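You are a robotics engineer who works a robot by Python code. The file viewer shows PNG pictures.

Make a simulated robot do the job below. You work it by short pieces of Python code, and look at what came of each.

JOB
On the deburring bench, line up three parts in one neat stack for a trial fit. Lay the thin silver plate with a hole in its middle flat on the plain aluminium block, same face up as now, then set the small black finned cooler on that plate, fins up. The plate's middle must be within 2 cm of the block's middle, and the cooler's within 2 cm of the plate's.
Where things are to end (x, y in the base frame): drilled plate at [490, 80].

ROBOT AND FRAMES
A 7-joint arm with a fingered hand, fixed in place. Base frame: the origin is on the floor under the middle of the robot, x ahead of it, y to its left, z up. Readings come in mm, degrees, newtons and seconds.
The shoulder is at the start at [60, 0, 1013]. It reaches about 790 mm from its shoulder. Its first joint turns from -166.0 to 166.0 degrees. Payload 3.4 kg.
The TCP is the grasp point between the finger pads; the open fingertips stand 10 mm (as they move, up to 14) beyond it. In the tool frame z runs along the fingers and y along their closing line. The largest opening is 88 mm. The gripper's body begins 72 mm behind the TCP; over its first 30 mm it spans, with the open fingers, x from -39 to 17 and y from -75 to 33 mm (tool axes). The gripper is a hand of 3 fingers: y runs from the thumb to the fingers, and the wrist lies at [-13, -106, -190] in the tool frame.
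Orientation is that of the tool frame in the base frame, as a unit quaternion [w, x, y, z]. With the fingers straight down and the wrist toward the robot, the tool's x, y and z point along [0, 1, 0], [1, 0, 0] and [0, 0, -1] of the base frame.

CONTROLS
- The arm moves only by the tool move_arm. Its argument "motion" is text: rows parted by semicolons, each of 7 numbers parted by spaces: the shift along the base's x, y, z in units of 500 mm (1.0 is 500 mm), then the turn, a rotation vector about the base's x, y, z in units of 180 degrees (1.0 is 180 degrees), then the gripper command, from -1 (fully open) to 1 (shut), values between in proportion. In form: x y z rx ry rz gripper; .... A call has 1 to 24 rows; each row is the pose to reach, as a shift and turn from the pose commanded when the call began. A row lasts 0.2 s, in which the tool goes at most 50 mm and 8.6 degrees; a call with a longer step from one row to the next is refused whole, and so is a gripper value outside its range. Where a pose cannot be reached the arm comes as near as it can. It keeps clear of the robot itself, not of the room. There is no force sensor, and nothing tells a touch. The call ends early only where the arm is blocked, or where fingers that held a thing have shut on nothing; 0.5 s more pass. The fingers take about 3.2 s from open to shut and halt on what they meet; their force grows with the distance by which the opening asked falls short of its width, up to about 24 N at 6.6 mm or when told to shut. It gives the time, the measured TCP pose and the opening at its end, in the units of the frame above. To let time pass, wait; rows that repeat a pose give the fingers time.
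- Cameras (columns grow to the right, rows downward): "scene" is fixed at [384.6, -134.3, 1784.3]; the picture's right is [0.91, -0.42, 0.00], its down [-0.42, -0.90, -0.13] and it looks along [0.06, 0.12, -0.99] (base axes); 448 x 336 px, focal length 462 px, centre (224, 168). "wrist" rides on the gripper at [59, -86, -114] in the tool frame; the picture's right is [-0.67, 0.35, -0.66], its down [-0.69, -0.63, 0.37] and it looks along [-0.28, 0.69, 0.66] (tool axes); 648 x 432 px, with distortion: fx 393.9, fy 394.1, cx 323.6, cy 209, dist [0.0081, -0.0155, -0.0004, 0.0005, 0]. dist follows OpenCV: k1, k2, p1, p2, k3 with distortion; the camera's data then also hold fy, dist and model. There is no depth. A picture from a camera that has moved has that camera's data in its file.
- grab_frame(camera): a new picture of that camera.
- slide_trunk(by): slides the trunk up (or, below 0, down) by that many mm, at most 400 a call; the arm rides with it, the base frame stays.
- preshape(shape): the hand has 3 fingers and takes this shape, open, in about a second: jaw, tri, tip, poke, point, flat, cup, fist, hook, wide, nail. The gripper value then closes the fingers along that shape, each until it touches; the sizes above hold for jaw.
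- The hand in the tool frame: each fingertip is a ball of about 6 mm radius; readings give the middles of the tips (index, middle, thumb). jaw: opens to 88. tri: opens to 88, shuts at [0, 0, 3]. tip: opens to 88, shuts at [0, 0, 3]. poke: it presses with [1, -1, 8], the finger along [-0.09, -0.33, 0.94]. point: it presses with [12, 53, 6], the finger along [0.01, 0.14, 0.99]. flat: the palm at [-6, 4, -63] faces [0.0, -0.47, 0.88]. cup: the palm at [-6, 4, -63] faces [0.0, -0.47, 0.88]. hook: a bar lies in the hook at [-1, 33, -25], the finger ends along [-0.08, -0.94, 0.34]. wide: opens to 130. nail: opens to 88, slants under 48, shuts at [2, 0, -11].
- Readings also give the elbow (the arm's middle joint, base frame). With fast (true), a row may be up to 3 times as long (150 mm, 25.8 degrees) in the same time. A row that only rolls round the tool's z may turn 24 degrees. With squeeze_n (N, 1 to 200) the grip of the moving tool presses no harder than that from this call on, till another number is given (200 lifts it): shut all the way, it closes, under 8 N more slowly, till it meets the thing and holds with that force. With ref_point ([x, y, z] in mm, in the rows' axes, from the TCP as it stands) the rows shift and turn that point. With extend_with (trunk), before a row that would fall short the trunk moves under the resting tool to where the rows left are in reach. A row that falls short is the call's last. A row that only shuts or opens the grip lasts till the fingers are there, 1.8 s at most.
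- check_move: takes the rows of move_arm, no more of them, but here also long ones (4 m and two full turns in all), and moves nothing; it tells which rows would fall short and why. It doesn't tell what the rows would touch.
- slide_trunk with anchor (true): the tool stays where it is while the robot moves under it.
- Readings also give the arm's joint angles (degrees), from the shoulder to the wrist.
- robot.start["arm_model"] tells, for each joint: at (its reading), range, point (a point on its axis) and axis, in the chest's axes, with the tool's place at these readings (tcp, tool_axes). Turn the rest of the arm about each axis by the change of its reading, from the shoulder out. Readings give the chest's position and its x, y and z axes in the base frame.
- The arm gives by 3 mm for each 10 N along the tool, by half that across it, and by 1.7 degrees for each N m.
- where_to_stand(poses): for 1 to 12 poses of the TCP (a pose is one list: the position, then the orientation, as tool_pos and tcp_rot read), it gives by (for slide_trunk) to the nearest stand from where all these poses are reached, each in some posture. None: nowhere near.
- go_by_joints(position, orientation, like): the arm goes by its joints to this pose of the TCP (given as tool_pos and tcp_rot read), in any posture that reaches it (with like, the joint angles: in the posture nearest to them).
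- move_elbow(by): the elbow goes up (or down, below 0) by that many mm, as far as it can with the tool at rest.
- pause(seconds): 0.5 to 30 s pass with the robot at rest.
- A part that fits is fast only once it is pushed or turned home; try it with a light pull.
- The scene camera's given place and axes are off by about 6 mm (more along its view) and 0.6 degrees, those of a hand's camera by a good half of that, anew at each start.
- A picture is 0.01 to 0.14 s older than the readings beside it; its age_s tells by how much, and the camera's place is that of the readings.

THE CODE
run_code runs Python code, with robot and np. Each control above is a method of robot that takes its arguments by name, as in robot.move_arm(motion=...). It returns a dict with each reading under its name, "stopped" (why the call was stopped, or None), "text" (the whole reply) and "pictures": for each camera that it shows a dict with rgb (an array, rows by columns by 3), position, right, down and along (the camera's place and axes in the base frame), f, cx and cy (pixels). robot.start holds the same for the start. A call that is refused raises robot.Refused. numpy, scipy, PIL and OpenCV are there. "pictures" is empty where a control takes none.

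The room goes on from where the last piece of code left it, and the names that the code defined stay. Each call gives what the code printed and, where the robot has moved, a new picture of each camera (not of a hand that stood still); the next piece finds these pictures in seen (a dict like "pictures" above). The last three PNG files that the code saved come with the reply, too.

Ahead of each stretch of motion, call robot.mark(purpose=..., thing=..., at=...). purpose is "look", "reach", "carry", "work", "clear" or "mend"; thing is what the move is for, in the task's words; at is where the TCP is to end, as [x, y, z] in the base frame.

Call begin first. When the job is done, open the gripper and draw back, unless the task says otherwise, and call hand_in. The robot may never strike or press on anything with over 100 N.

Request:
begin()

```text
The code runs in /workdir/runs/start0.
time: 0.0
tool_pos: [348.6, 229.1, 1055.1]
tcp_rot: [-0.001, 0.707, 0.707, 0.001]
finger_gap: 87.7
shape: jaw
fingertips: [[4.6, 49.2, 1.1], [-8.4, 50.9, 2.8], [0.0, -50.4, 1.0]]
joint angles: [-33.2, -14.1, 14.0, 115.1, -28.3, 55.5, 59.1]
elbow: [27.1, -12.6, 1273.9]
trunk travel left (down, up): [-486.0, 104.0]
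chest position: [0.2, 0.4, 1011.9]
chest axes: [[1.0, -0.0004, 0.0007], [0.0004, 1.0, -0.0008], [-0.0007, 0.0008, 1.0]]
at 0 s; pictures: scene, wrist
```

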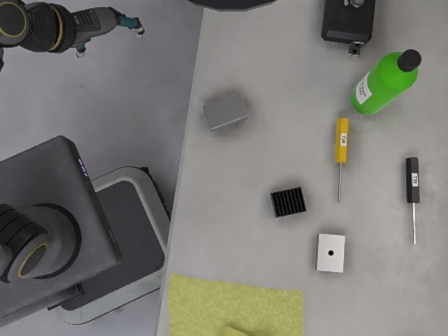

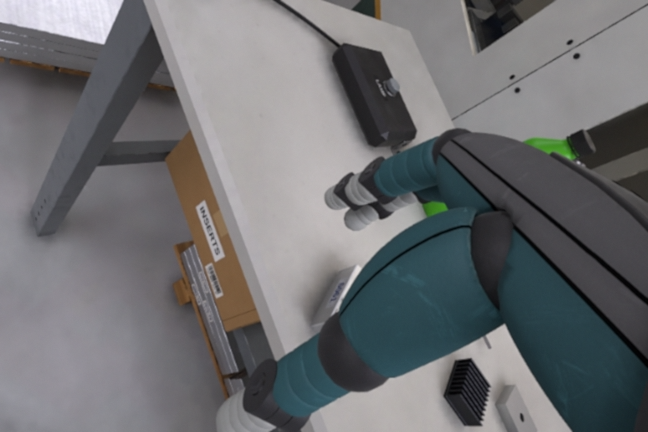

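```python
from PIL import Image
import cv2
s=robot.start
for k,v in s.items():
    if k!='pictures': print(k,v)
for c,p in s['pictures'].items():
    print(c,{k:v for k,v in p.items() if k!='rgb'})
sc=s['pictures']['scene']; wr=s['pictures']['wrist']
Image.fromarray(sc['rgb']).resize((1344,1008),Image.LANCZOS).save('a.png')
Image.fromarray(wr['rgb']).resize((1296,864),Image.LANCZOS).save('b.png')
```

```text
stopped None
text time: 0.0
tool_pos: [348.6, 229.1, 1055.1]
tcp_rot: [-0.001, 0.707, 0.707, 0.001]
finger_gap: 87.7
shape: jaw
fingertips: [[4.6, 49.2, 1.1], [-8.4, 50.9, 2.8], [0.0, -50.4, 1.0]]
joint angles: [-33.2, -14.1, 14.0, 115.1, -28.3, 55.5, 59.1]
elbow: [27.1, -12.6, 1273.9]
trunk travel left (down, up): [-486.0, 104.0]
chest position: [0.2, 0.4, 1011.9]
chest axes: [[1.0, -0.0004, 0.0007], [0.0004, 1.0, -0.0008], [-0.0007, 0.0008, 1.0]]
time 0.0
tool_pos [348.6, 229.1, 1055.1]
tcp_rot [-0.001, 0.707, 0.707, 0.001]
finger_gap 87.7
shape jaw
fingertips [[4.6, 49.2, 1.1], [-8.4, 50.9, 2.8], [0.0, -50.4, 1.0]]
joint angles [-33.2, -14.1, 14.0, 115.1, -28.3, 55.5, 59.1]
elbow [27.1, -12.6, 1273.9]
trunk travel left (down, up) [-486.0, 104.0]
chest position [0.2, 0.4, 1011.9]
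chest axes [[1.0, -0.0004, 0.0007], [0.0004, 1.0, -0.0008], [-0.0007, 0.0008, 1.0]]
arm_model {'at': [-33.23, -14.09, 14.04, 115.09, -28.29, 55.47, 59.05], 'range': [[-164.0, 164.0], [-84.0, 118.0], [-147.0, 147.0], [2.0, 147.0], [-164.0, 164.0], [-115.0, 115.0], [-172.0, 172.0]], 'point': [[60.6, -0.7, -153.2], [60.7, -0.8, 0.3], [44.9, -11.3, 76.1], [30.3, -11.1, 261.0], [101.0, 65.5, 274.9], [244.3, 214.9, 233.2], [286.4, 215.0, 177.2]], 'axis': [[-0.0007, 0.0008, -1.0], [-0.5479, 0.8365, 0.001], [-0.2029, -0.1341, 0.97], [-0.7284, 0.6827, -0.058], [0.6787, 0.7074, -0.1973], [-0.6858, 0.5144, -0.5148], [0.6011, 0.0017, -0.7992]], 'slides': [False, False, False, False, False, False, False], 'tcp': [350.1, 227.9, 43.3], 'tool_axes': [[-0.0009, 1.0, 0.0014], [1.0, 0.0009, -0.0009], [-0.0009, 0.0014, -1.0]]}
scene {'position': array([ 384.6, -134.3, 1784.3]), 'right': array([ 0.9064, -0.4224,  0.    ]), 'down': array([-0.4186, -0.8982, -0.1342]), 'along': array([ 0.0567,  0.1216, -0.991 ]), 'f': 461.6, 'cx': 224.0, 'cy': 168.0, 'age_s': 0.111}
wrist {'position': array([ 262.4,  288.4, 1168.7]), 'right': array([ 0.3485, -0.6689,  0.6567]), 'down': array([-0.629 , -0.6863, -0.3652]), 'along': array([ 0.6949, -0.2857, -0.6599]), 'f': 393.9, 'cx': 323.6, 'cy': 209.0, 'fy': 394.1, 'dist': array([ 0.0081, -0.0155, -0.0004,  0.0005,  0.    ]), 'model': 'radial', 'age_s': 0.126}
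at 0 s; pictures: a.png, b.png
```

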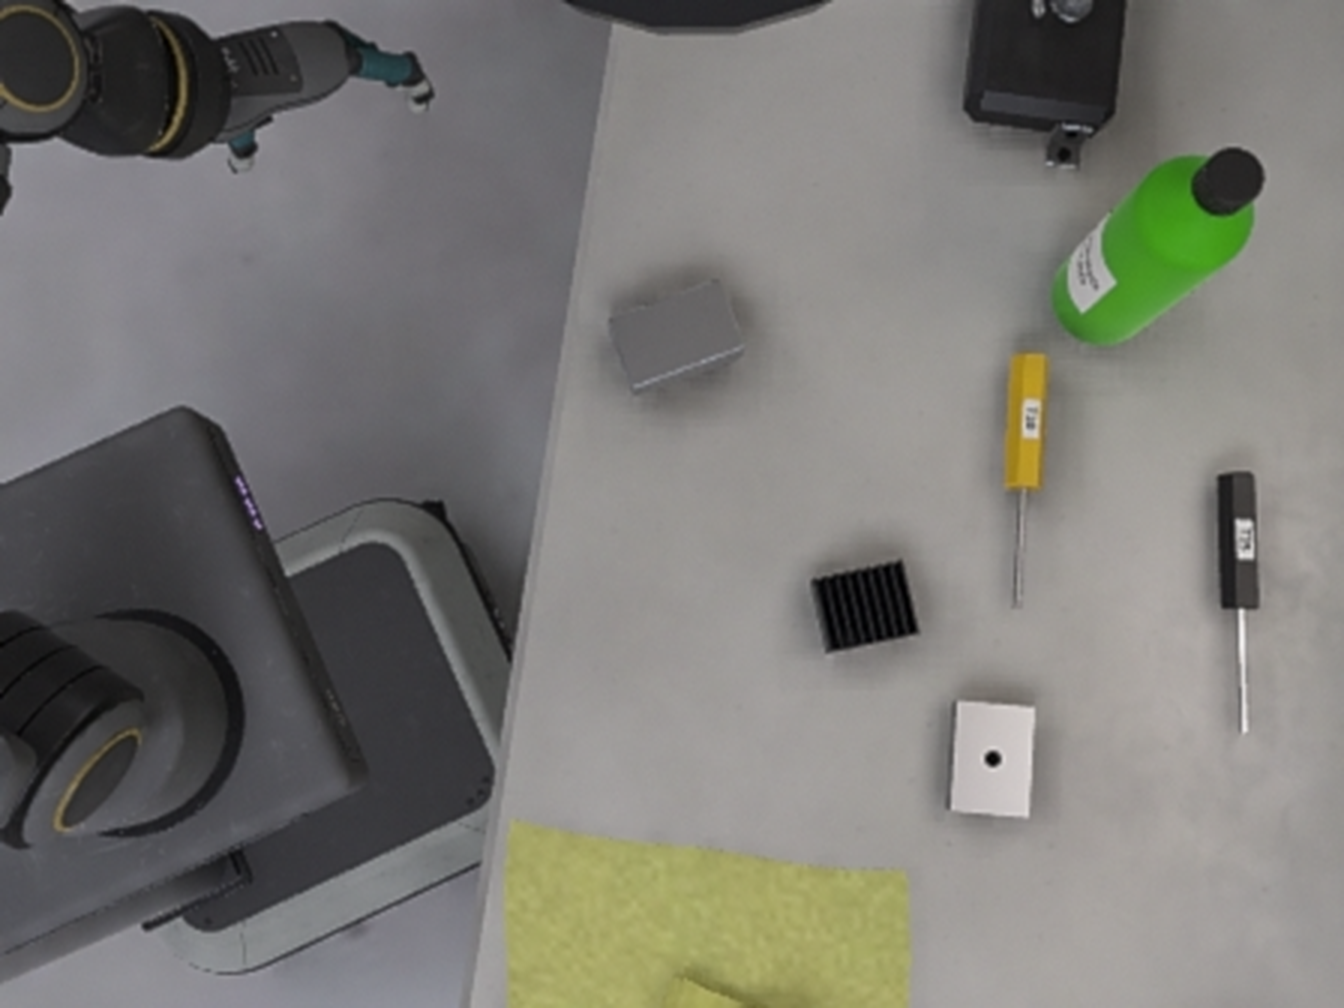

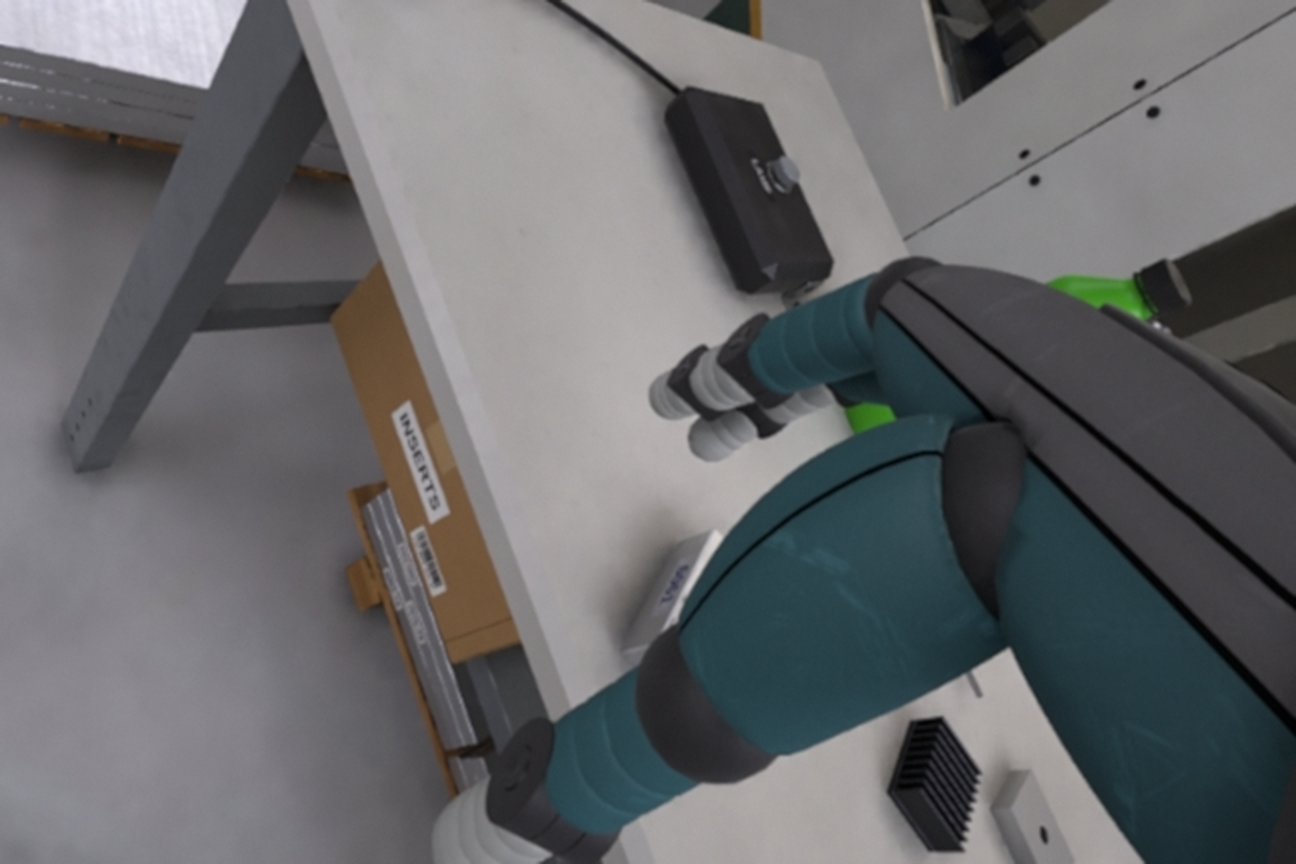

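```python
from scipy.spatial.transform import Rotation as Rot
def avg(cam,n=6):
    ims=[]
    for i in range(n):
        p=robot.grab_frame(camera=cam)['pictures'][cam]; ims.append(p['rgb'].astype(float))
    p=dict(p); p['rgb']=np.clip(np.mean(ims,0),0,255).astype(np.uint8); return p
def ray(p,u,v):
    if 'dist' in p:
        K=np.array([[p['f'],0,p['cx']],[0,p['fy'],p['cy']],[0,0,1.]])
        x,y=cv2.undistortPoints(np.array([[[u,v]]],float),K,np.array(p['dist']))[0,0]
    else: x,y=(u-p['cx'])/p['f'],(v-p['cy'])/p['f']
    d=p['along']+x*p['right']+y*p['down']; return np.array(p['position']),d/np.linalg.norm(d)
def onz(p,u,v,z):
    o,d=ray(p,u,v); return o+d*(z-o[2])/d[2]
def proj(p,X):
    X=np.atleast_2d(X)-p['position']
    c=np.stack([X@p['right'],X@p['down'],X@p['along']],1)
    K=np.array([[p['f'],0,p['cx']],[0,p.get('fy',p['f']),p['cy']],[0,0,1.]])
    return cv2.projectPoints(c,np.zeros(3),np.zeros(3),K,np.array(p.get('dist',np.zeros(5))))[0][:,0]
def tri(rs):
    A=np.zeros((3,3));b=np.zeros(3)
    for o,d in rs:
        M=np.eye(3)-np.outer(d,d);A+=M;b+=M@o
    X=np.linalg.solve(A,b); return X,[np.linalg.norm(np.cross(X-o,d)) for o,d in rs]
def crop(p,u0,v0,w,h,k,gain=1.0,gamma=1.0,step=10):
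    im=p['rgb'][v0:v0+h,u0:u0+w].astype(float)/255
    im=(np.clip(im**gamma*gain,0,1)*255).astype(np.uint8)
    im=cv2.resize(im,None,fx=k,fy=k,interpolation=cv2.INTER_CUBIC)
    for u in range((u0//step+1)*step,u0+w,step):
        x=int((u-u0)*k); cv2.line(im,(x,0),(x,8),(255,0,0),1); cv2.putText(im,str(u),(x-12,20),0,0.4,(255,0,0),1)
    for v in range((v0//step+1)*step,v0+h,step):
        y=int((v-v0)*k); cv2.line(im,(0,y),(8,y),(255,0,0),1); cv2.putText(im,str(v),(10,y+4),0,0.4,(255,0,0),1)
    return im
sc0=avg('scene');wr0=avg('wrist')
Image.fromarray(crop(sc0,260,175,100,105,10,gamma=0.8)).save('a.png')
Image.fromarray(crop(wr0,435,347,110,85,10,gamma=0.8)).save('b.png')
Image.fromarray(np.hstack([crop(sc0,190,70,70,80,10),crop(wr0,300,255,70,80,10)])).save('c.png')
print(tri([ray(sc0,992.5/3,758.5/3),ray(wr0,522,417)]))
```

```text
(array([ 557.01548154, -258.56704833,  879.16999539]), [np.float64(3.820029608236591), np.float64(3.8200296082365006)])
at 0 s; pictures: a.png, b.png, c.png
```

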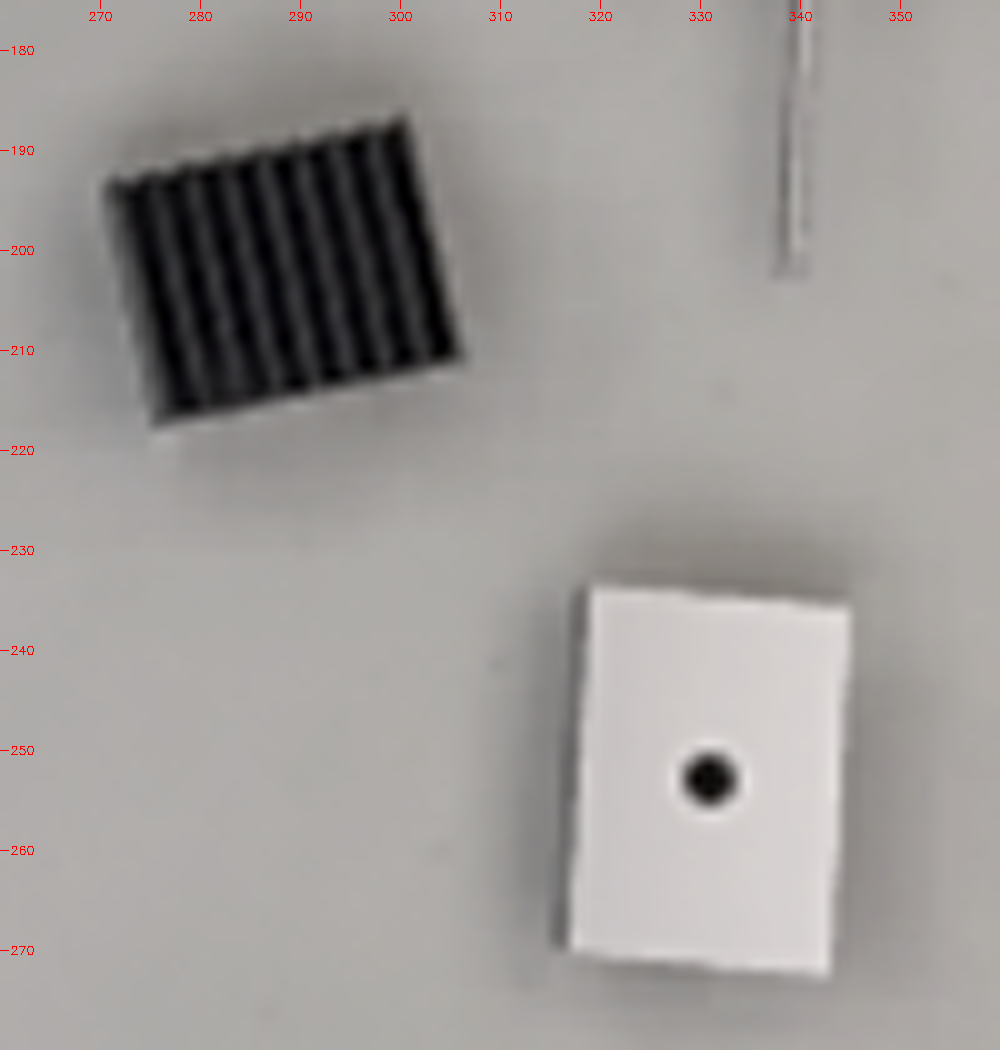

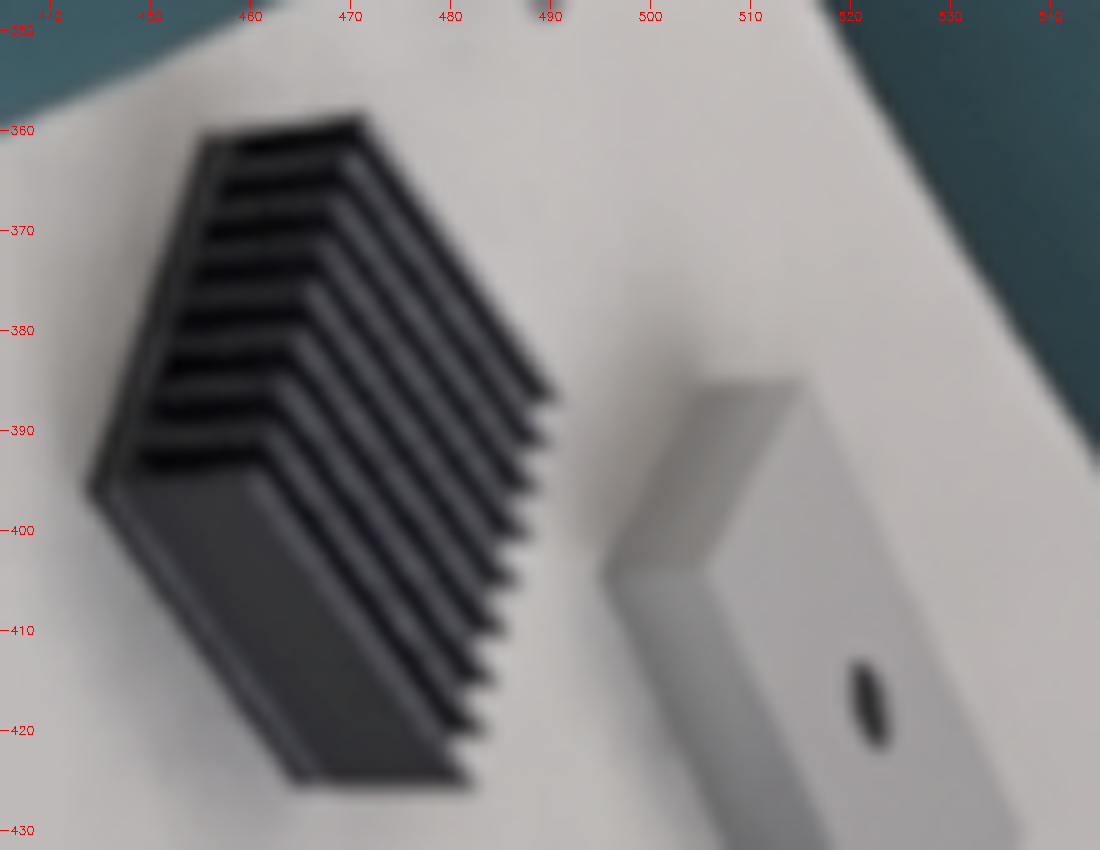

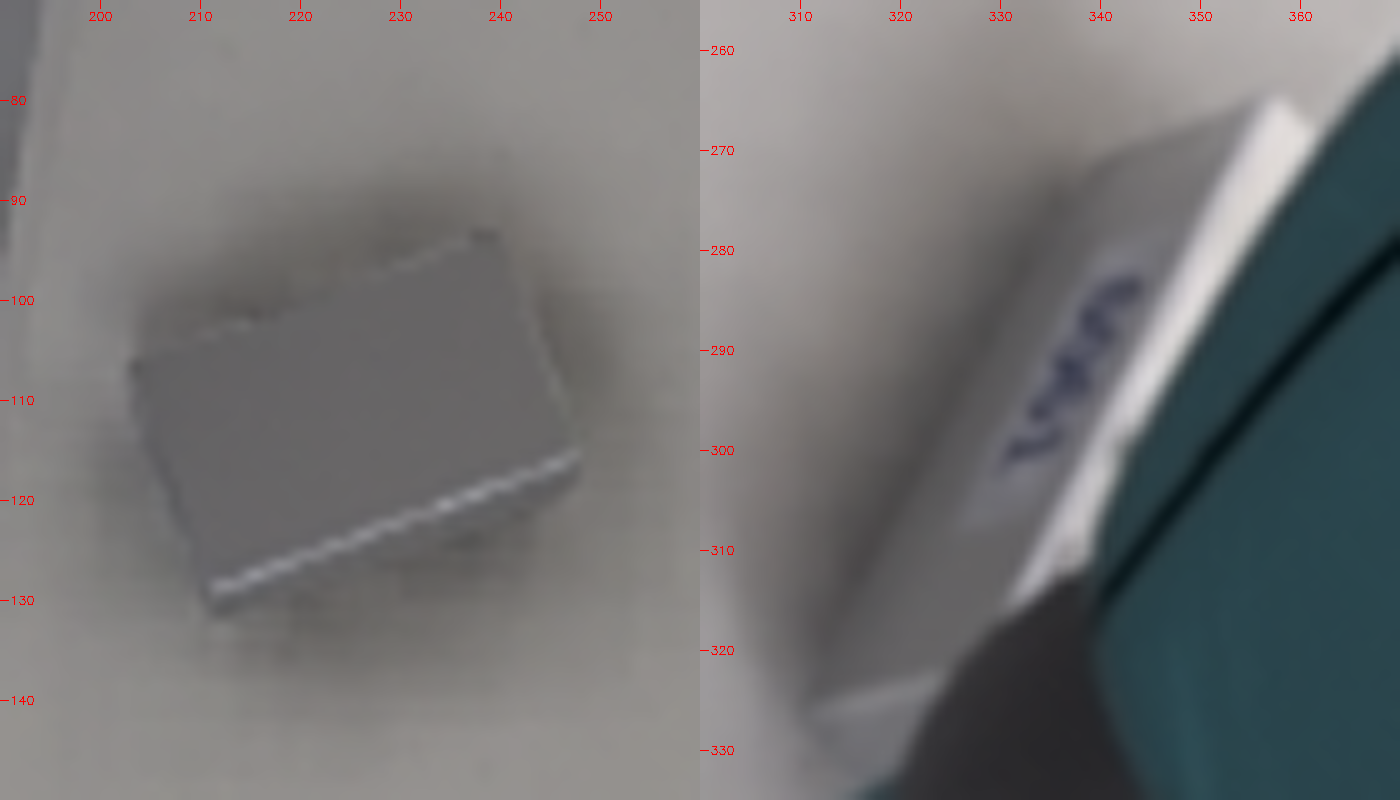

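```python
np.set_printoptions(precision=1,suppress=True)
pairs={'hole':((331,252.8),(522,417.5)),'pl_TL':((319,233.4),(505.5,403.7)),'pl_TR':((345.2,235.7),(515.5,385)),
'c_TL':((271.5,193),(460,394.5)),'c_TR':((300.7,186.5),(471.5,358.3)),'c_BR':((306.5,211),(491,387.3)),'c_BL':((276.5,217.5),(482.5,425.7)),
'b_TR':((239.7,92.5),(357,264.5))}
for k,(a,b) in pairs.items(): print(k,*tri([ray(sc0,*a),ray(wr0,*b)]))
def vert(p,u,v,xy):
    o,d=ray(p,u,v); t=(np.array(xy)-o[:2])@d[:2]/(d[:2]@d[:2]); return o+t*d
for k,b in [('pl_TL',(495,404.5)),('pl_TR',(505,385.5)),('c_TL',(443.5,396)),('c_TR',(455,360.5)),('c_BL',(464,425.7)),('b_TR',(338,272))]:
    X=tri([ray(sc0,*pairs[k][0]),ray(wr0,*pairs[k][1])])[0]; print(k,vert(wr0,*pairs[k][1],X[:2]),vert(wr0,*b,X[:2]))
def rect(p,pts,z):
    P=np.array([onz(p,*q,z) for q in pts]); 
    print(P,'c',P.mean(0)); 
    for i in range(4):
        e=P[(i+1)%4]-P[i]; print(round(np.linalg.norm(e),1),round(np.degrees(np.arctan2(e[1],e[0])),1))
rect(sc0,[(319,233.4),(345.2,235.7),(343,272.5),(317,270)],879)
rect(sc0,[(271.5,193),(300.7,186.5),(306.5,211),(276.5,217.5)],888)
rect(sc0,[(202.7,105.7),(239.7,92.5),(248.3,115.7),(211,129.5)],888)
for n,q,z in [('bottle base',(367,98),862),('bottle top',(410,60),1040),('ysd',(339,202),870),('ysd h',(343,118),875)]: print(n,onz(sc0,*q,z))
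```

```text
hole [ 557.  -258.9  879. ] [np.float64(3.3763504078050826), np.float64(3.3763504078050643)]
pl_TL [ 552.7 -215.7  878.9] [np.float64(3.554924293154449), np.float64(3.5549242931542406)]
pl_TR [ 596.2 -241.5  878.3] [np.float64(2.778358136629158), np.float64(2.7783581366290293)]
c_TL [ 502.4 -106.1  885.4] [np.float64(3.5108502127041423), np.float64(3.5108502127044363)]
c_TR [ 559.  -118.8  887. ] [np.float64(3.16862284442199), np.float64(3.1686228444220284)]
c_BR [ 547.9 -166.6  886.6] [np.float64(2.8010703464157825), np.float64(2.801070346415782)]
c_BL [ 490.3 -153.2  887.1] [np.float64(3.4506363200364274), np.float64(3.4506363200364816)]
b_TR [530.  101.4 890.8] [np.float64(1.9784938780385906), np.float64(1.9784938780386936)]
pl_TL [ 555.7 -214.   879.5] [ 555.4 -214.2  864.1]
pl_TR [ 598.6 -240.1  878.8] [ 598.9 -239.9  862.9]
c_TL [ 505.3 -104.3  886. ] [ 504.9 -104.6  863. ]
c_TR [ 561.5 -117.   887.7] [ 561.4 -117.   863.4]
c_BL [ 493.3 -151.6  887.5] [ 493.4 -151.5  862.7]
b_TR [531.  102.9 891.7] [530.9 102.7 861.7]
[[ 549.5 -217.3  879. ]
 [ 593.6 -242.7  879. ]
 [ 558.  -303.3  879. ]
 [ 514.8 -278.   879. ]] c [ 554.  -260.3  879. ]
50.9 -30.0
70.2 -120.5
50.0 149.6
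69.9 60.3
[[ 498.9 -107.8  888. ]
 [ 556.  -120.4  888. ]
 [ 545.1 -167.9  888. ]
 [ 487.  -154.6  888. ]] c [ 521.8 -137.7  888. ]
58.5 -12.5
48.7 -102.9
59.6 167.1
48.2 75.8
[[450.4 107.4 888. ]
 [528.9 100.8 888. ]
 [524.1  50.4 888. ]
 [445.1  56.3 888. ]] c [487.1  78.7 888. ]
78.8 -4.8
50.5 -95.5
79.2 175.7
51.3 84.1
bottle base [765.6 -13.7 862. ]
bottle top [ 787.8   -9.  1040. ]
ysd [ 614.5 -179.8  870. ]
ysd h [697.2 -31.9 875. ]
at 0 s; pictures: none, as the robot has not moved
```

```python
Image.fromarray(crop(sc0,170,0,278,130,5,gamma=0.55,step=20)).save('a.png')
Image.fromarray(crop(wr0,320,0,328,230,4,gamma=0.6,step=20)).save('b.png')
for z in (1100,1200,1300,1400,1500,1600):
    print(z,[onz(sc0,*q,z) for q in [(188,0),(232,11),(277,0)]])
print(tri([ray(sc0,357,2),ray(wr0,393,86)]))
print(tri([ray(sc0,354,51),ray(wr0,403,150)]))
print(tri([ray(sc0,411,58),ray(wr0,590,141)]))
```

```text
1100 [array([ 485.1,  215.4, 1100. ]), array([ 540.1,  169.6, 1100. ]), array([ 612. ,  156.2, 1100. ])]
1200 [array([ 470.4,  164.3, 1200. ]), array([ 517.4,  125.2, 1200. ]), array([ 578.8,  113.8, 1200. ])]
1300 [array([ 455.7,  113.2, 1300. ]), array([ 494.6,   80.7, 1300. ]), array([ 545.6,   71.3, 1300. ])]
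1400 [array([ 441. ,   62.1, 1400. ]), array([ 471.9,   36.3, 1400. ]), array([ 512.3,   28.9, 1400. ])]
1500 [array([ 426.4,   11. , 1500. ]), array([ 449.2,   -8.1, 1500. ]), array([ 479.1,  -13.6, 1500. ])]
1600 [array([ 411.7,  -40.1, 1600. ]), array([ 426.5,  -52.5, 1600. ]), array([ 445.9,  -56.1, 1600. ])]
(array([822.3, 171.1, 911.4]), [np.float64(6.665696930697229), np.float64(6.665696930697081)])
(array([785.2,  89.3, 876.7]), [np.float64(6.044273247953221), np.float64(6.044273247953261)])
(array([ 763.9,  -13.5, 1093.2]), [np.float64(2.702292307639618), np.float64(2.702292307639626)])
at 0 s; pictures: a.png, b.png
```

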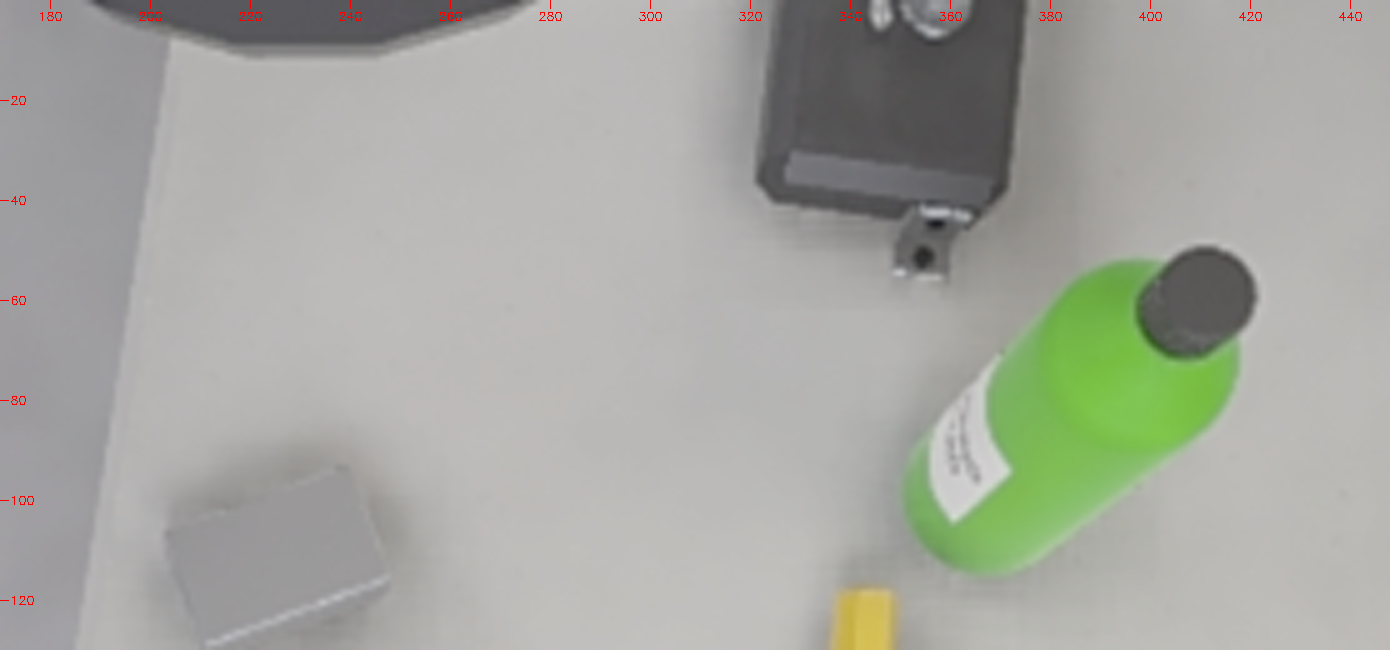

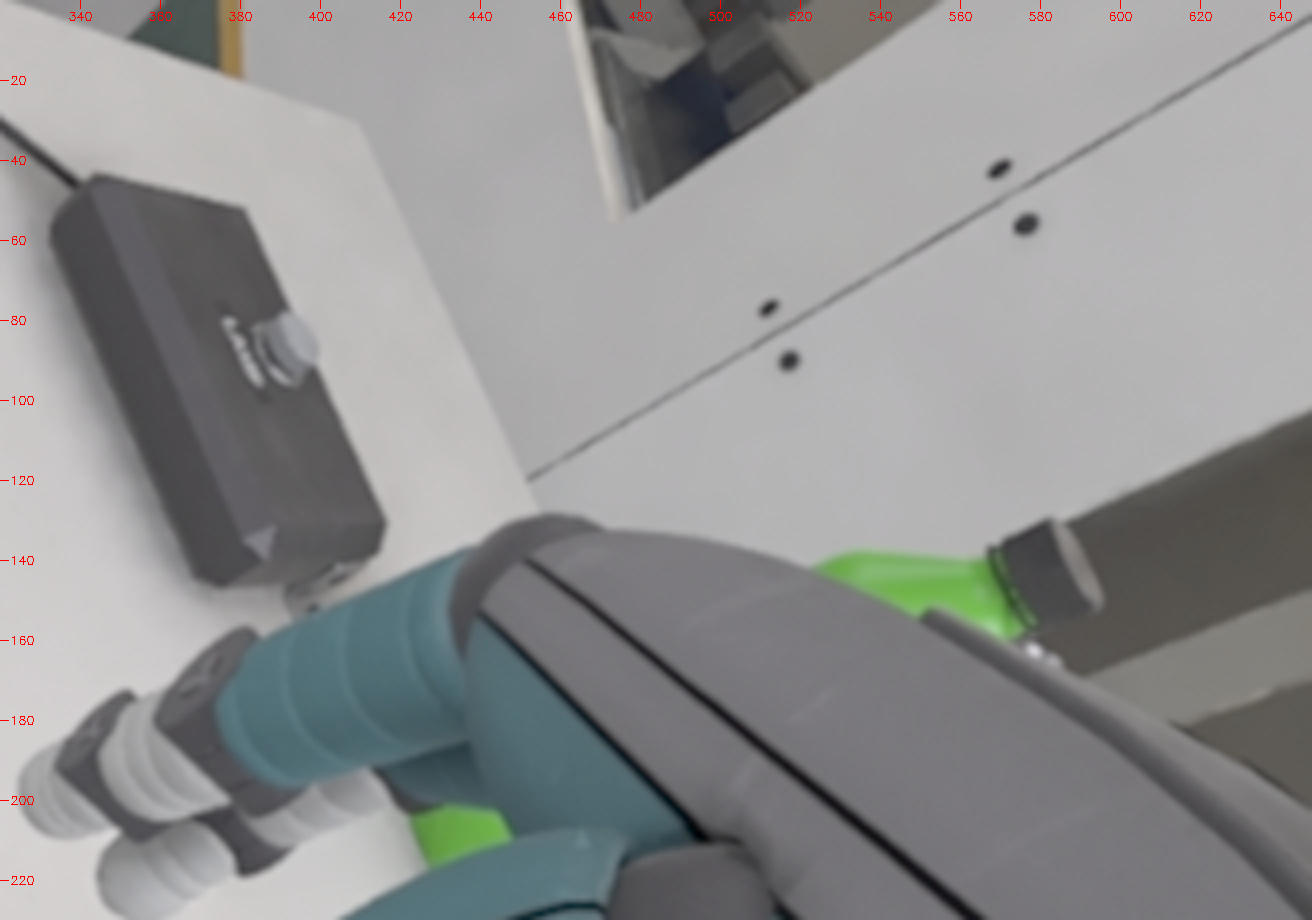

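```python
def Rq(q): return Rot.from_quat([q[1],q[2],q[3],q[0]])
R0=Rot.from_matrix(np.array([[0,1,0],[1,0,0],[0,0,-1.]]).T)
def Ryaw(a): return Rot.from_euler('z',a,degrees=True)*R0
def qof(R): q=R.as_quat(); return [q[3],q[0],q[1],q[2]]
cmd={'p':np.array(s['tool_pos']),'yaw':0.0,'g':-1.0}
def gval(gap): return float(np.clip(1-2*gap/88,-1,1))
def rows(L):
    return '; '.join(' '.join('%.5f'%v for v in list((np.array(p)-cmd['p'])/500)+[0,0,(y-cmd['yaw'])/180,g]) for p,y,g in L)
for yw in (-94.6,85.4):
    L=[([555,-260,943],-30,-1),([555,-260,878],-30,-1),([555,-260,940],-30,-1),([489,80,940],yw,-1),([489,80,907],yw,-1),([489,80,960],yw,-1),([523,-137,950],-12.6,-1),([523,-137,880],-12.6,-1),([489,80,930],-4.6,-1)]
    print(yw,robot.check_move(motion=rows(L))['text'])
```

```text
-94.6 every row is in reach
fingertips at the last pose, as now bent (base frame): [[539.0, 81.0, 928.0], [539.0, 67.0, 927.0], [440.0, 84.0, 929.0]]
85.4 every row is in reach
fingertips at the last pose, as now bent (base frame): [[539.0, 81.0, 928.0], [539.0, 67.0, 927.0], [440.0, 84.0, 929.0]]
at 0 s; pictures: scene, wrist
```

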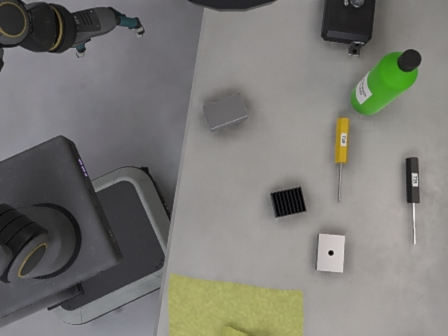

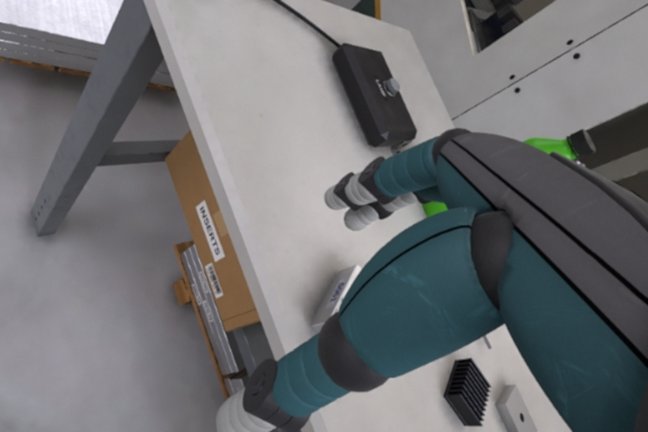

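```python
def ease(t): return 0.5-0.5*np.cos(np.pi*t)
def bez(P,t):
    P=[np.array(p,float) for p in P]
    while len(P)>1: P=[a*(1-t)+b*t for a,b in zip(P[:-1],P[1:])]
    return P[0]
def path(ctrl,yaw,g,n,y0=0.0,y1=1.0,g0=0.0,g1=1.0):
    ts=np.linspace(0,1,400); C=np.array([bez([cmd['p']]+list(ctrl),t) for t in ts])
    S=np.r_[0,np.cumsum(np.linalg.norm(np.diff(C,axis=0),axis=1))]; L=[]
    for i in range(1,n+1):
        t=i/n; d=ease(t)*S[-1]
        p=np.array([np.interp(d,S,C[:,k]) for k in range(3)])
        a=ease(np.clip((t-y0)/(y1-y0),0,1)); b=np.clip((t-g0)/(g1-g0),0,1)
        L.append((p,cmd['yaw']+(yaw-cmd['yaw'])*a,cmd['g']+(g-cmd['g'])*b))
    return L
def run(L,**k):
    global r
    r=robot.move_arm(motion=rows(L),**k); print(r['text'])
    if r['stopped'] is None: cmd.update(p=np.array(L[-1][0],float),yaw=L[-1][1],g=L[-1][2])
    else: print('STOPPED',r['stopped'])
    return r
robot.mark(purpose='reach',thing='thin silver plate with a hole',at=[556,-259,879])
L=path([[520,-170,1020],[556,-259,940]],-30.2,gval(76),19)
run(L)
```

```text
time: 4.3
tool_pos: [557.2, -259.6, 939.2]
tcp_rot: [-0.002, 0.866, 0.499, 0.0]
finger_gap: 77.0
shape: jaw
fingertips: [[4.1, 44.4, 2.9], [-9.2, 43.8, 2.3], [-0.3, -44.1, 2.5]]
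joint angles: [10.0, 31.3, -25.3, 84.4, 22.6, 31.1, -13.2]
elbow: [218.8, -40.1, 1218.5]
joints allow a turn about the tool's z of: [80.0, -80.0]
trunk travel left (down, up): [-486.0, 104.0]
chest position: [0.8, -0.7, 1011.7]
chest axes: [[1.0, 0.0, 0.0001], [0.0, 1.0, -0.0002], [-0.0001, 0.0002, 1.0]]
at 4 s; pictures: scene, wrist
```

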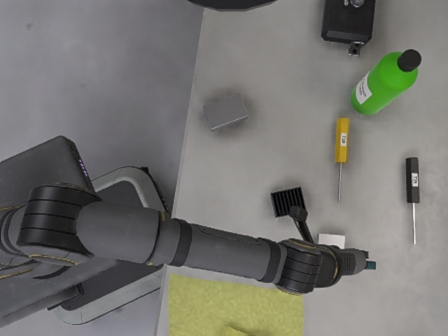

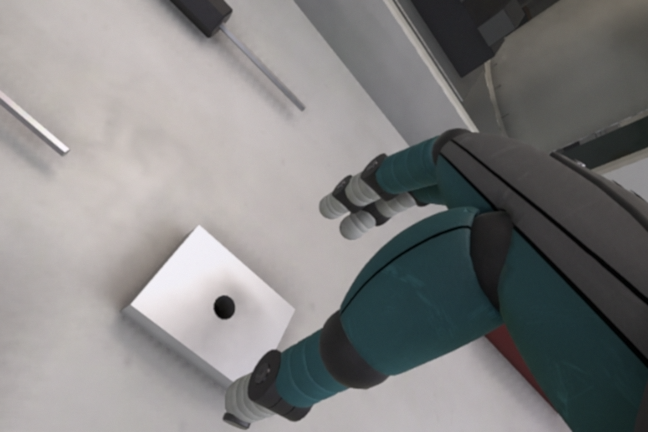

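```python
wr1=avg('wrist'); sc1=avg('scene')
Image.fromarray(crop(wr1,110,215,200,180,6)).save('a.png')
Image.fromarray(np.hstack([crop(wr1,40,125,50,50,10),crop(wr1,280,85,50,50,10)])).save('b.png')
Image.fromarray(np.hstack([crop(wr1,305,180,80,70,8),crop(sc0,380,200,60,70,8)])).save('c.png')
print({k:v for k,v in wr1.items() if k!='rgb'})
print(tri([ray(sc0,331,252.8),ray(wr1,225,307.5)]))
print(tri([ray(wr0,522,417.5),ray(wr1,225,307.5)]))
T=np.array(r['tool_pos'])+Rq(r['tcp_rot']).apply(r['fingertips']); print(proj(wr1,T))
```

```text
{'position': array([ 512.4, -166.2, 1054. ]), 'right': array([-0. , -0.8,  0.7]), 'down': array([-0.9, -0.3, -0.4]), 'along': array([ 0.5, -0.6, -0.7]), 'f': 393.9, 'cx': 323.6, 'cy': 209.0, 'fy': 394.1, 'dist': array([ 0., -0., -0.,  0.,  0.]), 'model': 'radial', 'age_s': 0.128}
(array([ 558.3, -261.2,  869.2]), [np.float64(2.6141424552141914), np.float64(2.614142455214026)])
(array([ 558.2, -254.7,  880.8]), [np.float64(0.3237126802327063), np.float64(0.3237126802328064)])
[[335.2 204.7]
 [354.2 224.4]
 [252.1 390.2]]
at 4 s; pictures: a.png, b.png, c.png
```

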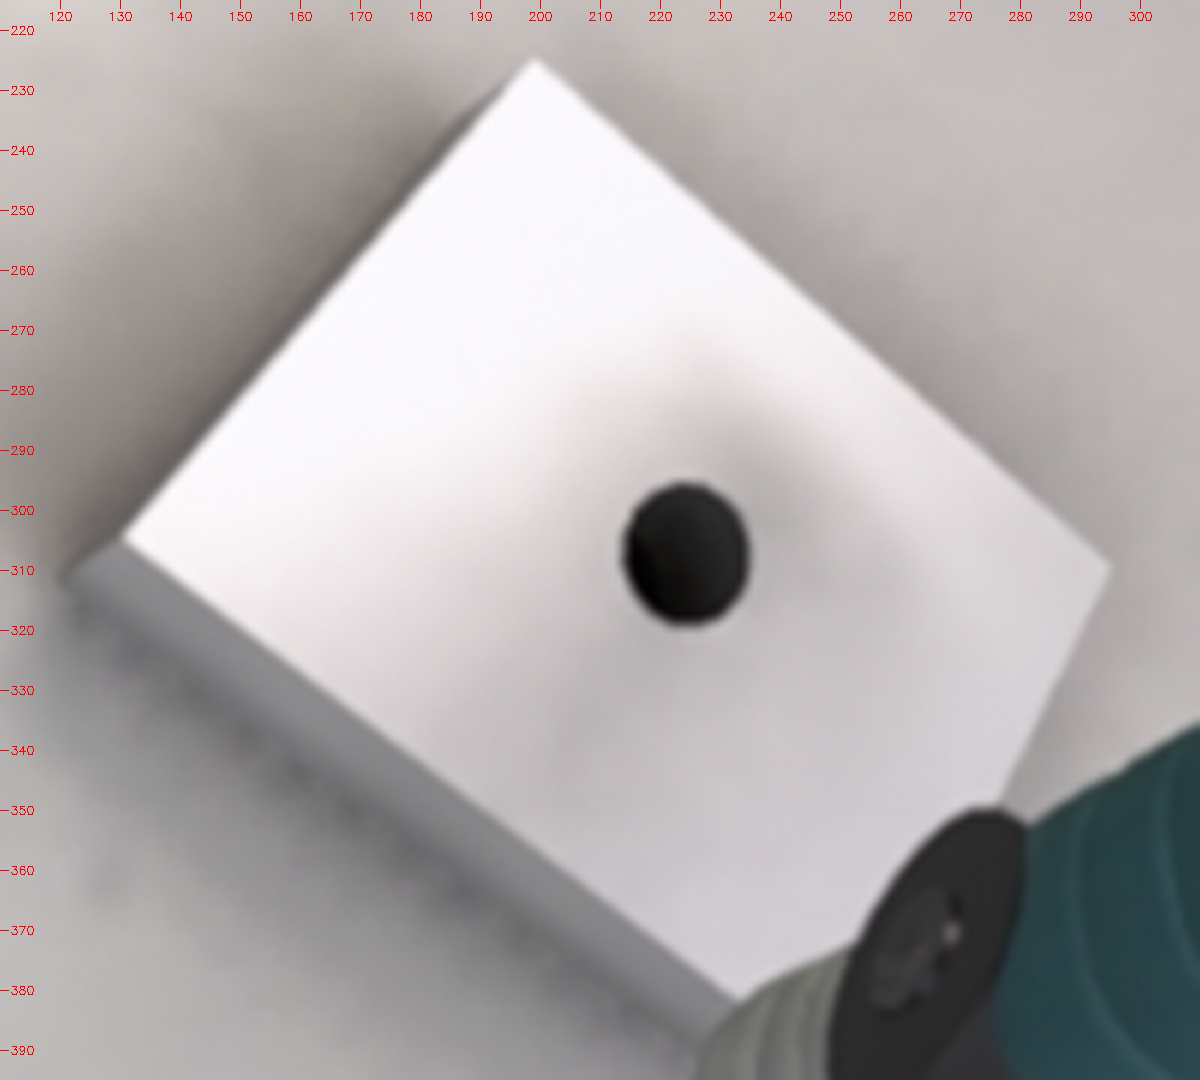

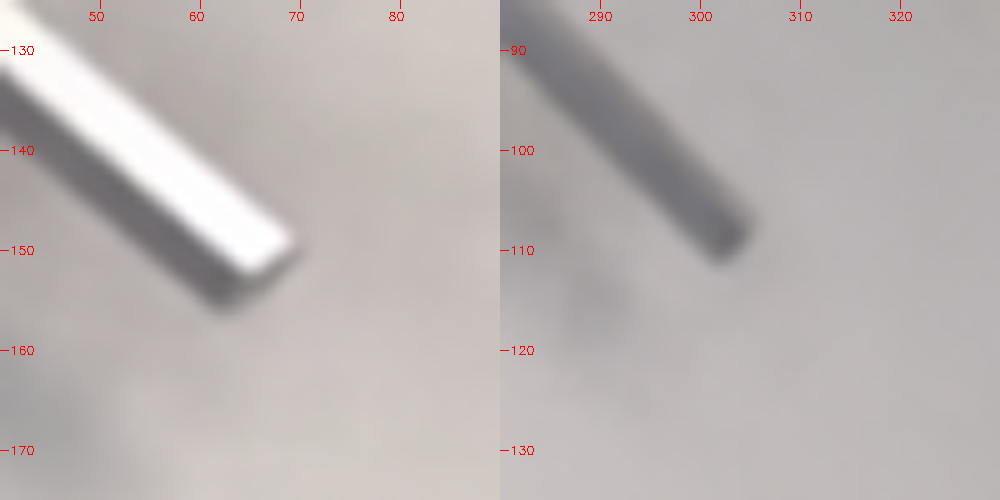

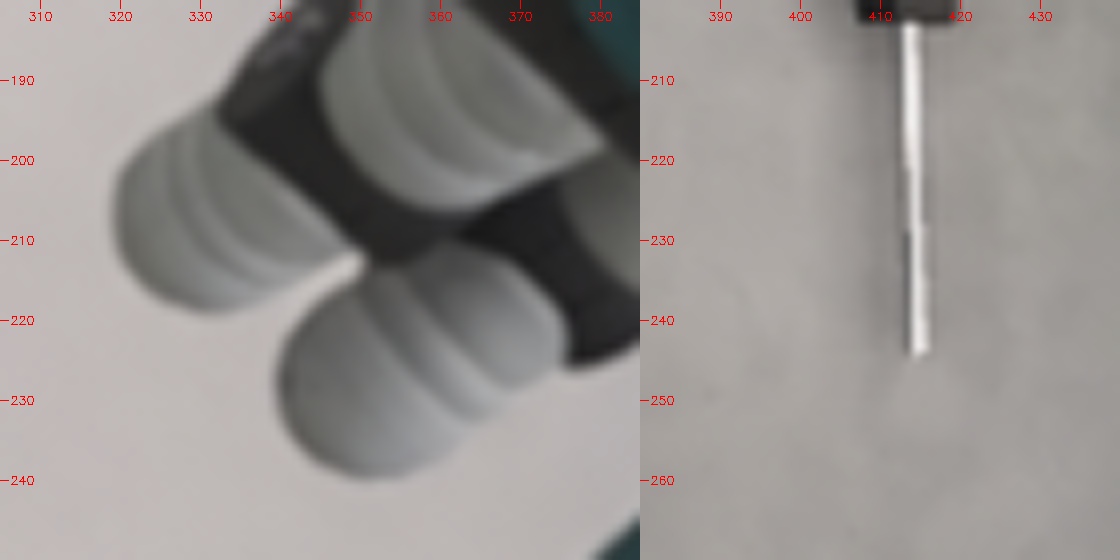

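```python
from scipy.optimize import least_squares
views={'sc':sc0,'w0':wr0,'w1':wr1}
obs={k:{'sc':a,'w0':b} for k,(a,b) in pairs.items()}
obs['hole']['w1']=(224.4,307.4); obs['pl_TL']['w1']=(130,304.7); obs['pl_TR']['w1']=(199,224.5)
obs['pl_BR']={'sc':(343,272.5),'w1':(295.3,309.3)}
obs['ysd']={'sc':(339,202.6),'w1':(66,153.3),'w0':(490,348)}
obs['bsd']={'sc':(414.7,244.3),'w1':(303.5,109)}
def adj(p,x,e=None):
    A=np.stack([p['right'],p['down'],p['along']],1); q=dict(p)
    if e is not None: x=x+e
    q['position']=p['position']+A@x[:3]; B=A@Rot.from_rotvec(np.radians(x[3:6])).as_matrix()
    q['right'],q['down'],q['along']=B.T; return q
tips=[('w1',T[0],(331.7,206.3)),('w1',T[1],(352,227.5))]
def BA():
    ks=list(obs); ws=[v for v in views if v!='sc']
    X0=np.array([tri([ray(views[v],*uv) for v,uv in obs[k].items()])[0] for k in ks])
    def cams(x):
        C={'sc':adj(sc0,x[:6])}
        for i,w in enumerate(ws): C[w]=adj(views[w],x[6:12],x[12+6*i:18+6*i])
        return C
    n=12+6*len(ws); sig=np.r_[4,4,8,.4,.4,.4,2.2,2.2,3,.25,.25,.25,[.5,.5,.5,.12,.12,.12]*len(ws)]
    def f(x):
        C=cams(x);X=x[n:].reshape(-1,3);R=[x[:n]/sig]
        for k,P in zip(ks,X):
            for v,uv in obs[k].items(): R.append((proj(C[v],P)[0]-uv)/(0.4 if v=='sc' else 0.6))
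        for v,P,uv in tips: R.append((proj(C[v],P)[0]-uv)/3)
        return np.concatenate(R)
    S=least_squares(f,np.r_[np.zeros(n),X0.ravel()]); sd=np.sqrt(np.diag(np.linalg.inv(S.jac.T@S.jac)))
    print('cost',S.cost,np.round(S.x[:12],2).tolist())
    for k,P,d in zip(ks,S.x[n:].reshape(-1,3),sd[n:].reshape(-1,3)): print(k,P,d)
    return cams(S.x),dict(zip(ks,S.x[n:].reshape(-1,3))),S.x[:12]
C,PT,xc=BA()
print(vert(C['w1'],120,311.5,PT['pl_TL'][:2]),vert(C['w0'],495,404.5,PT['pl_TL'][:2]),vert(C['w0'],443.5,396,PT['c_TL'][:2]),vert(C['w0'],338,272,PT['b_TR'][:2]))
rect(C['sc'],[(319,233.4),(345.2,235.7),(343,272.5),(317,270)],PT['hole'][2])
rect(C['sc'],[(271.5,193),(300.7,186.5),(306.5,211),(276.5,217.5)],PT['c_TR'][2])
rect(C['sc'],[(202.7,105.7),(239.7,92.5),(248.3,115.7),(211,129.5)],PT['b_TR'][2])
```

```text
cost 3.5967452524194674 [1.3, -1.48, 5.73, 0.21, 0.15, -0.21, 1.02, -1.01, -0.59, -0.04, -0.01, 0.11]
hole [ 558.9 -255.6  880.6] [1.7 2.2 3.1]
pl_TL [ 554.7 -213.   880.4] [1.7 1.9 2.9]
pl_TR [ 598.2 -238.2  880.3] [2.  2.1 3. ]
c_TL [ 504.8 -104.   886.7] [1.8 1.8 2.7]
c_TR [ 561.1 -116.6  888.5] [1.9 1.9 2.7]
c_BR [ 549.9 -164.1  888.2] [1.9 1.9 2.8]
c_BL [ 492.7 -150.8  888.5] [1.7 1.8 2.7]
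b_TR [532.6 102.3 891.4] [2.3 1.8 2.7]
pl_BR [ 563.2 -298.2  880.8] [1.7 2.5 3.1]
ysd [ 617.6 -176.3  875.3] [2.  1.9 2.7]
bsd [ 714.1 -309.1  876.9] [2.6 2.6 3. ]
[ 554.6 -213.1  866.6] [ 554.6 -213.1  865.2] [ 504.7 -104.1  863.9] [532.4 102.  861. ]
[[ 554.6 -212.9  880.6]
 [ 598.5 -238.   880.6]
 [ 563.3 -298.2  880.6]
 [ 520.3 -273.2  880.6]] c [ 559.2 -255.6  880.6]
50.6 -29.8
69.7 -120.3
49.7 149.8
69.4 60.4
[[ 504.1 -104.4  888.5]
 [ 560.9 -116.7  888.5]
 [ 550.2 -163.9  888.5]
 [ 492.5 -150.9  888.5]] c [ 526.9 -134.   888.5]
58.2 -12.3
48.4 -102.8
59.2 167.3
48.0 75.9
[[454.9 108.6 891.4]
 [532.8 102.4 891.4]
 [528.2  52.5 891.4]
 [449.8  58.  891.4]] c [491.5  80.4 891.4]
78.1 -4.6
50.1 -95.3
78.6 176.0
50.9 84.3
at 4 s; pictures: none, as the robot has not moved
```

```python
robot.mark(purpose='reach',thing='thin silver plate with a hole',at=[558.5,-255.5,877])
run(path([[558,-255.3,915],[558,-255.3,877.5]],-29.8,cmd['g'],6))
wr2=avg('wrist')
Image.fromarray(crop(wr2,170,150,240,260,4,step=20)).save('a.png')
```

```text
time: 5.9
tool_pos: [558.2, -256.7, 884.2]
tcp_rot: [0.008, 0.864, 0.503, 0.005]
finger_gap: 76.0
shape: jaw
fingertips: [[4.1, 44.4, 2.9], [-9.3, 44.2, 3.1], [0.0, -45.4, 4.0]]
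joint angles: [12.9, 35.1, -20.3, 89.2, 25.9, 20.9, -17.3]
elbow: [231.4, -48.8, 1206.8]
joints allow a turn about the tool's z of: [90.0, -80.0]
trunk travel left (down, up): [-486.0, 104.0]
chest position: [-0.3, 0.7, 1011.8]
chest axes: [[1.0, 0.0, 0.0013], [0.0, 1.0, -0.0007], [-0.0013, 0.0007, 1.0]]
at 6 s; pictures: scene, wrist, a.png
```

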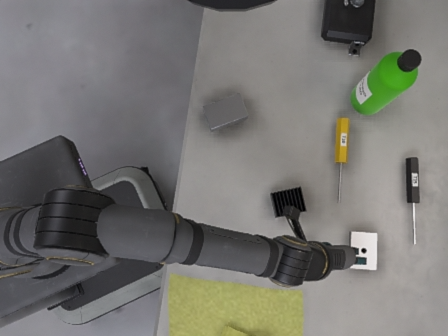

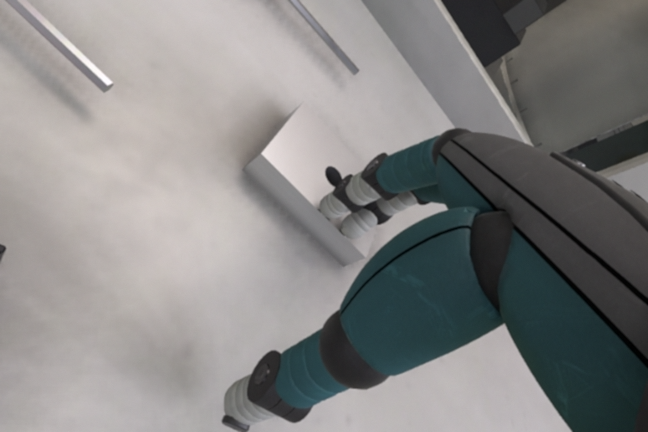

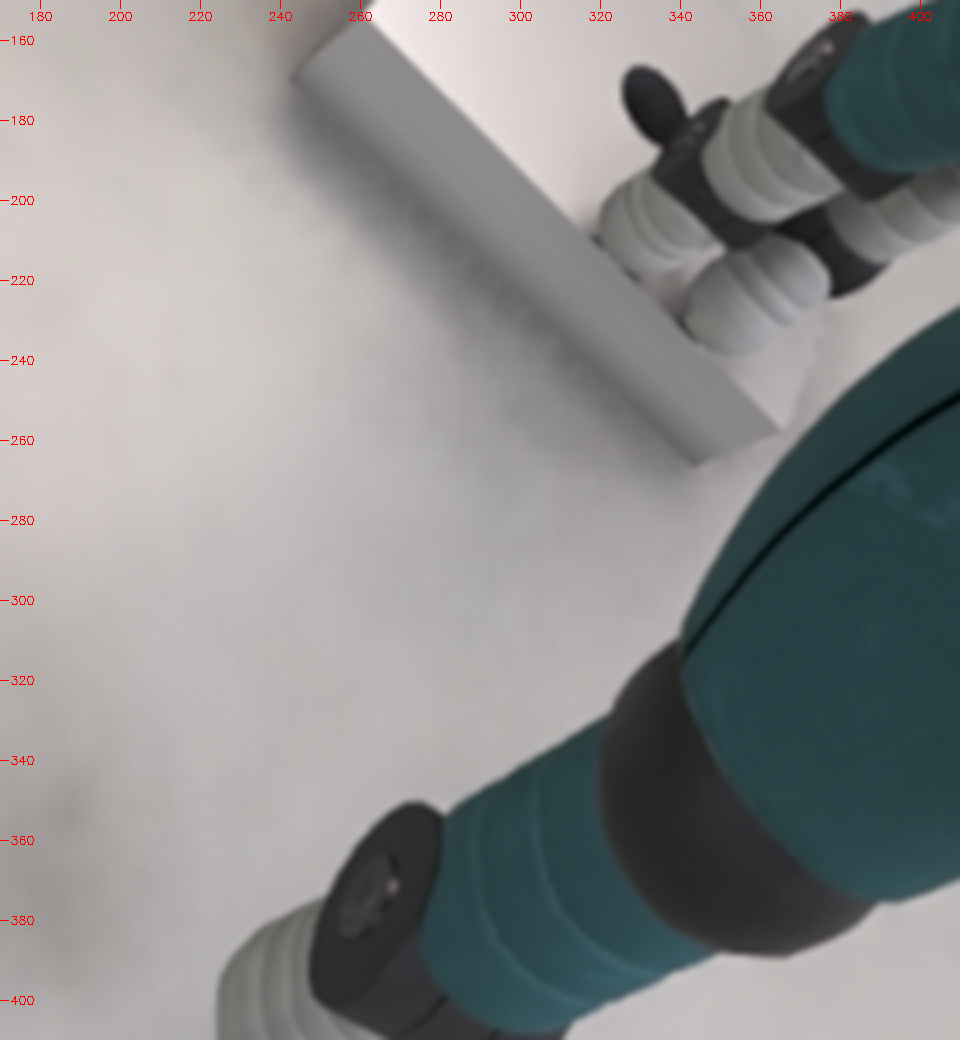

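```python
sc2=avg('scene')
T2=np.array(r['tool_pos'])+Rq(r['tcp_rot']).apply(r['fingertips']); print(T2)
Image.fromarray(crop(sc2,320,215,80,75,12)).save('a.png')
Image.fromarray(crop(wr2,230,90,170,185,6)).save('b.png')
Image.fromarray(np.hstack([crop(wr2,80,60,50,50,10),crop(wr2,330,45,50,50,10)])).save('c.png')
```

```text
[[ 598.9 -275.1  882.1]
 [ 592.1 -286.6  881.9]
 [ 518.8 -234.3  879.3]]
at 6 s; pictures: a.png, b.png, c.png
```

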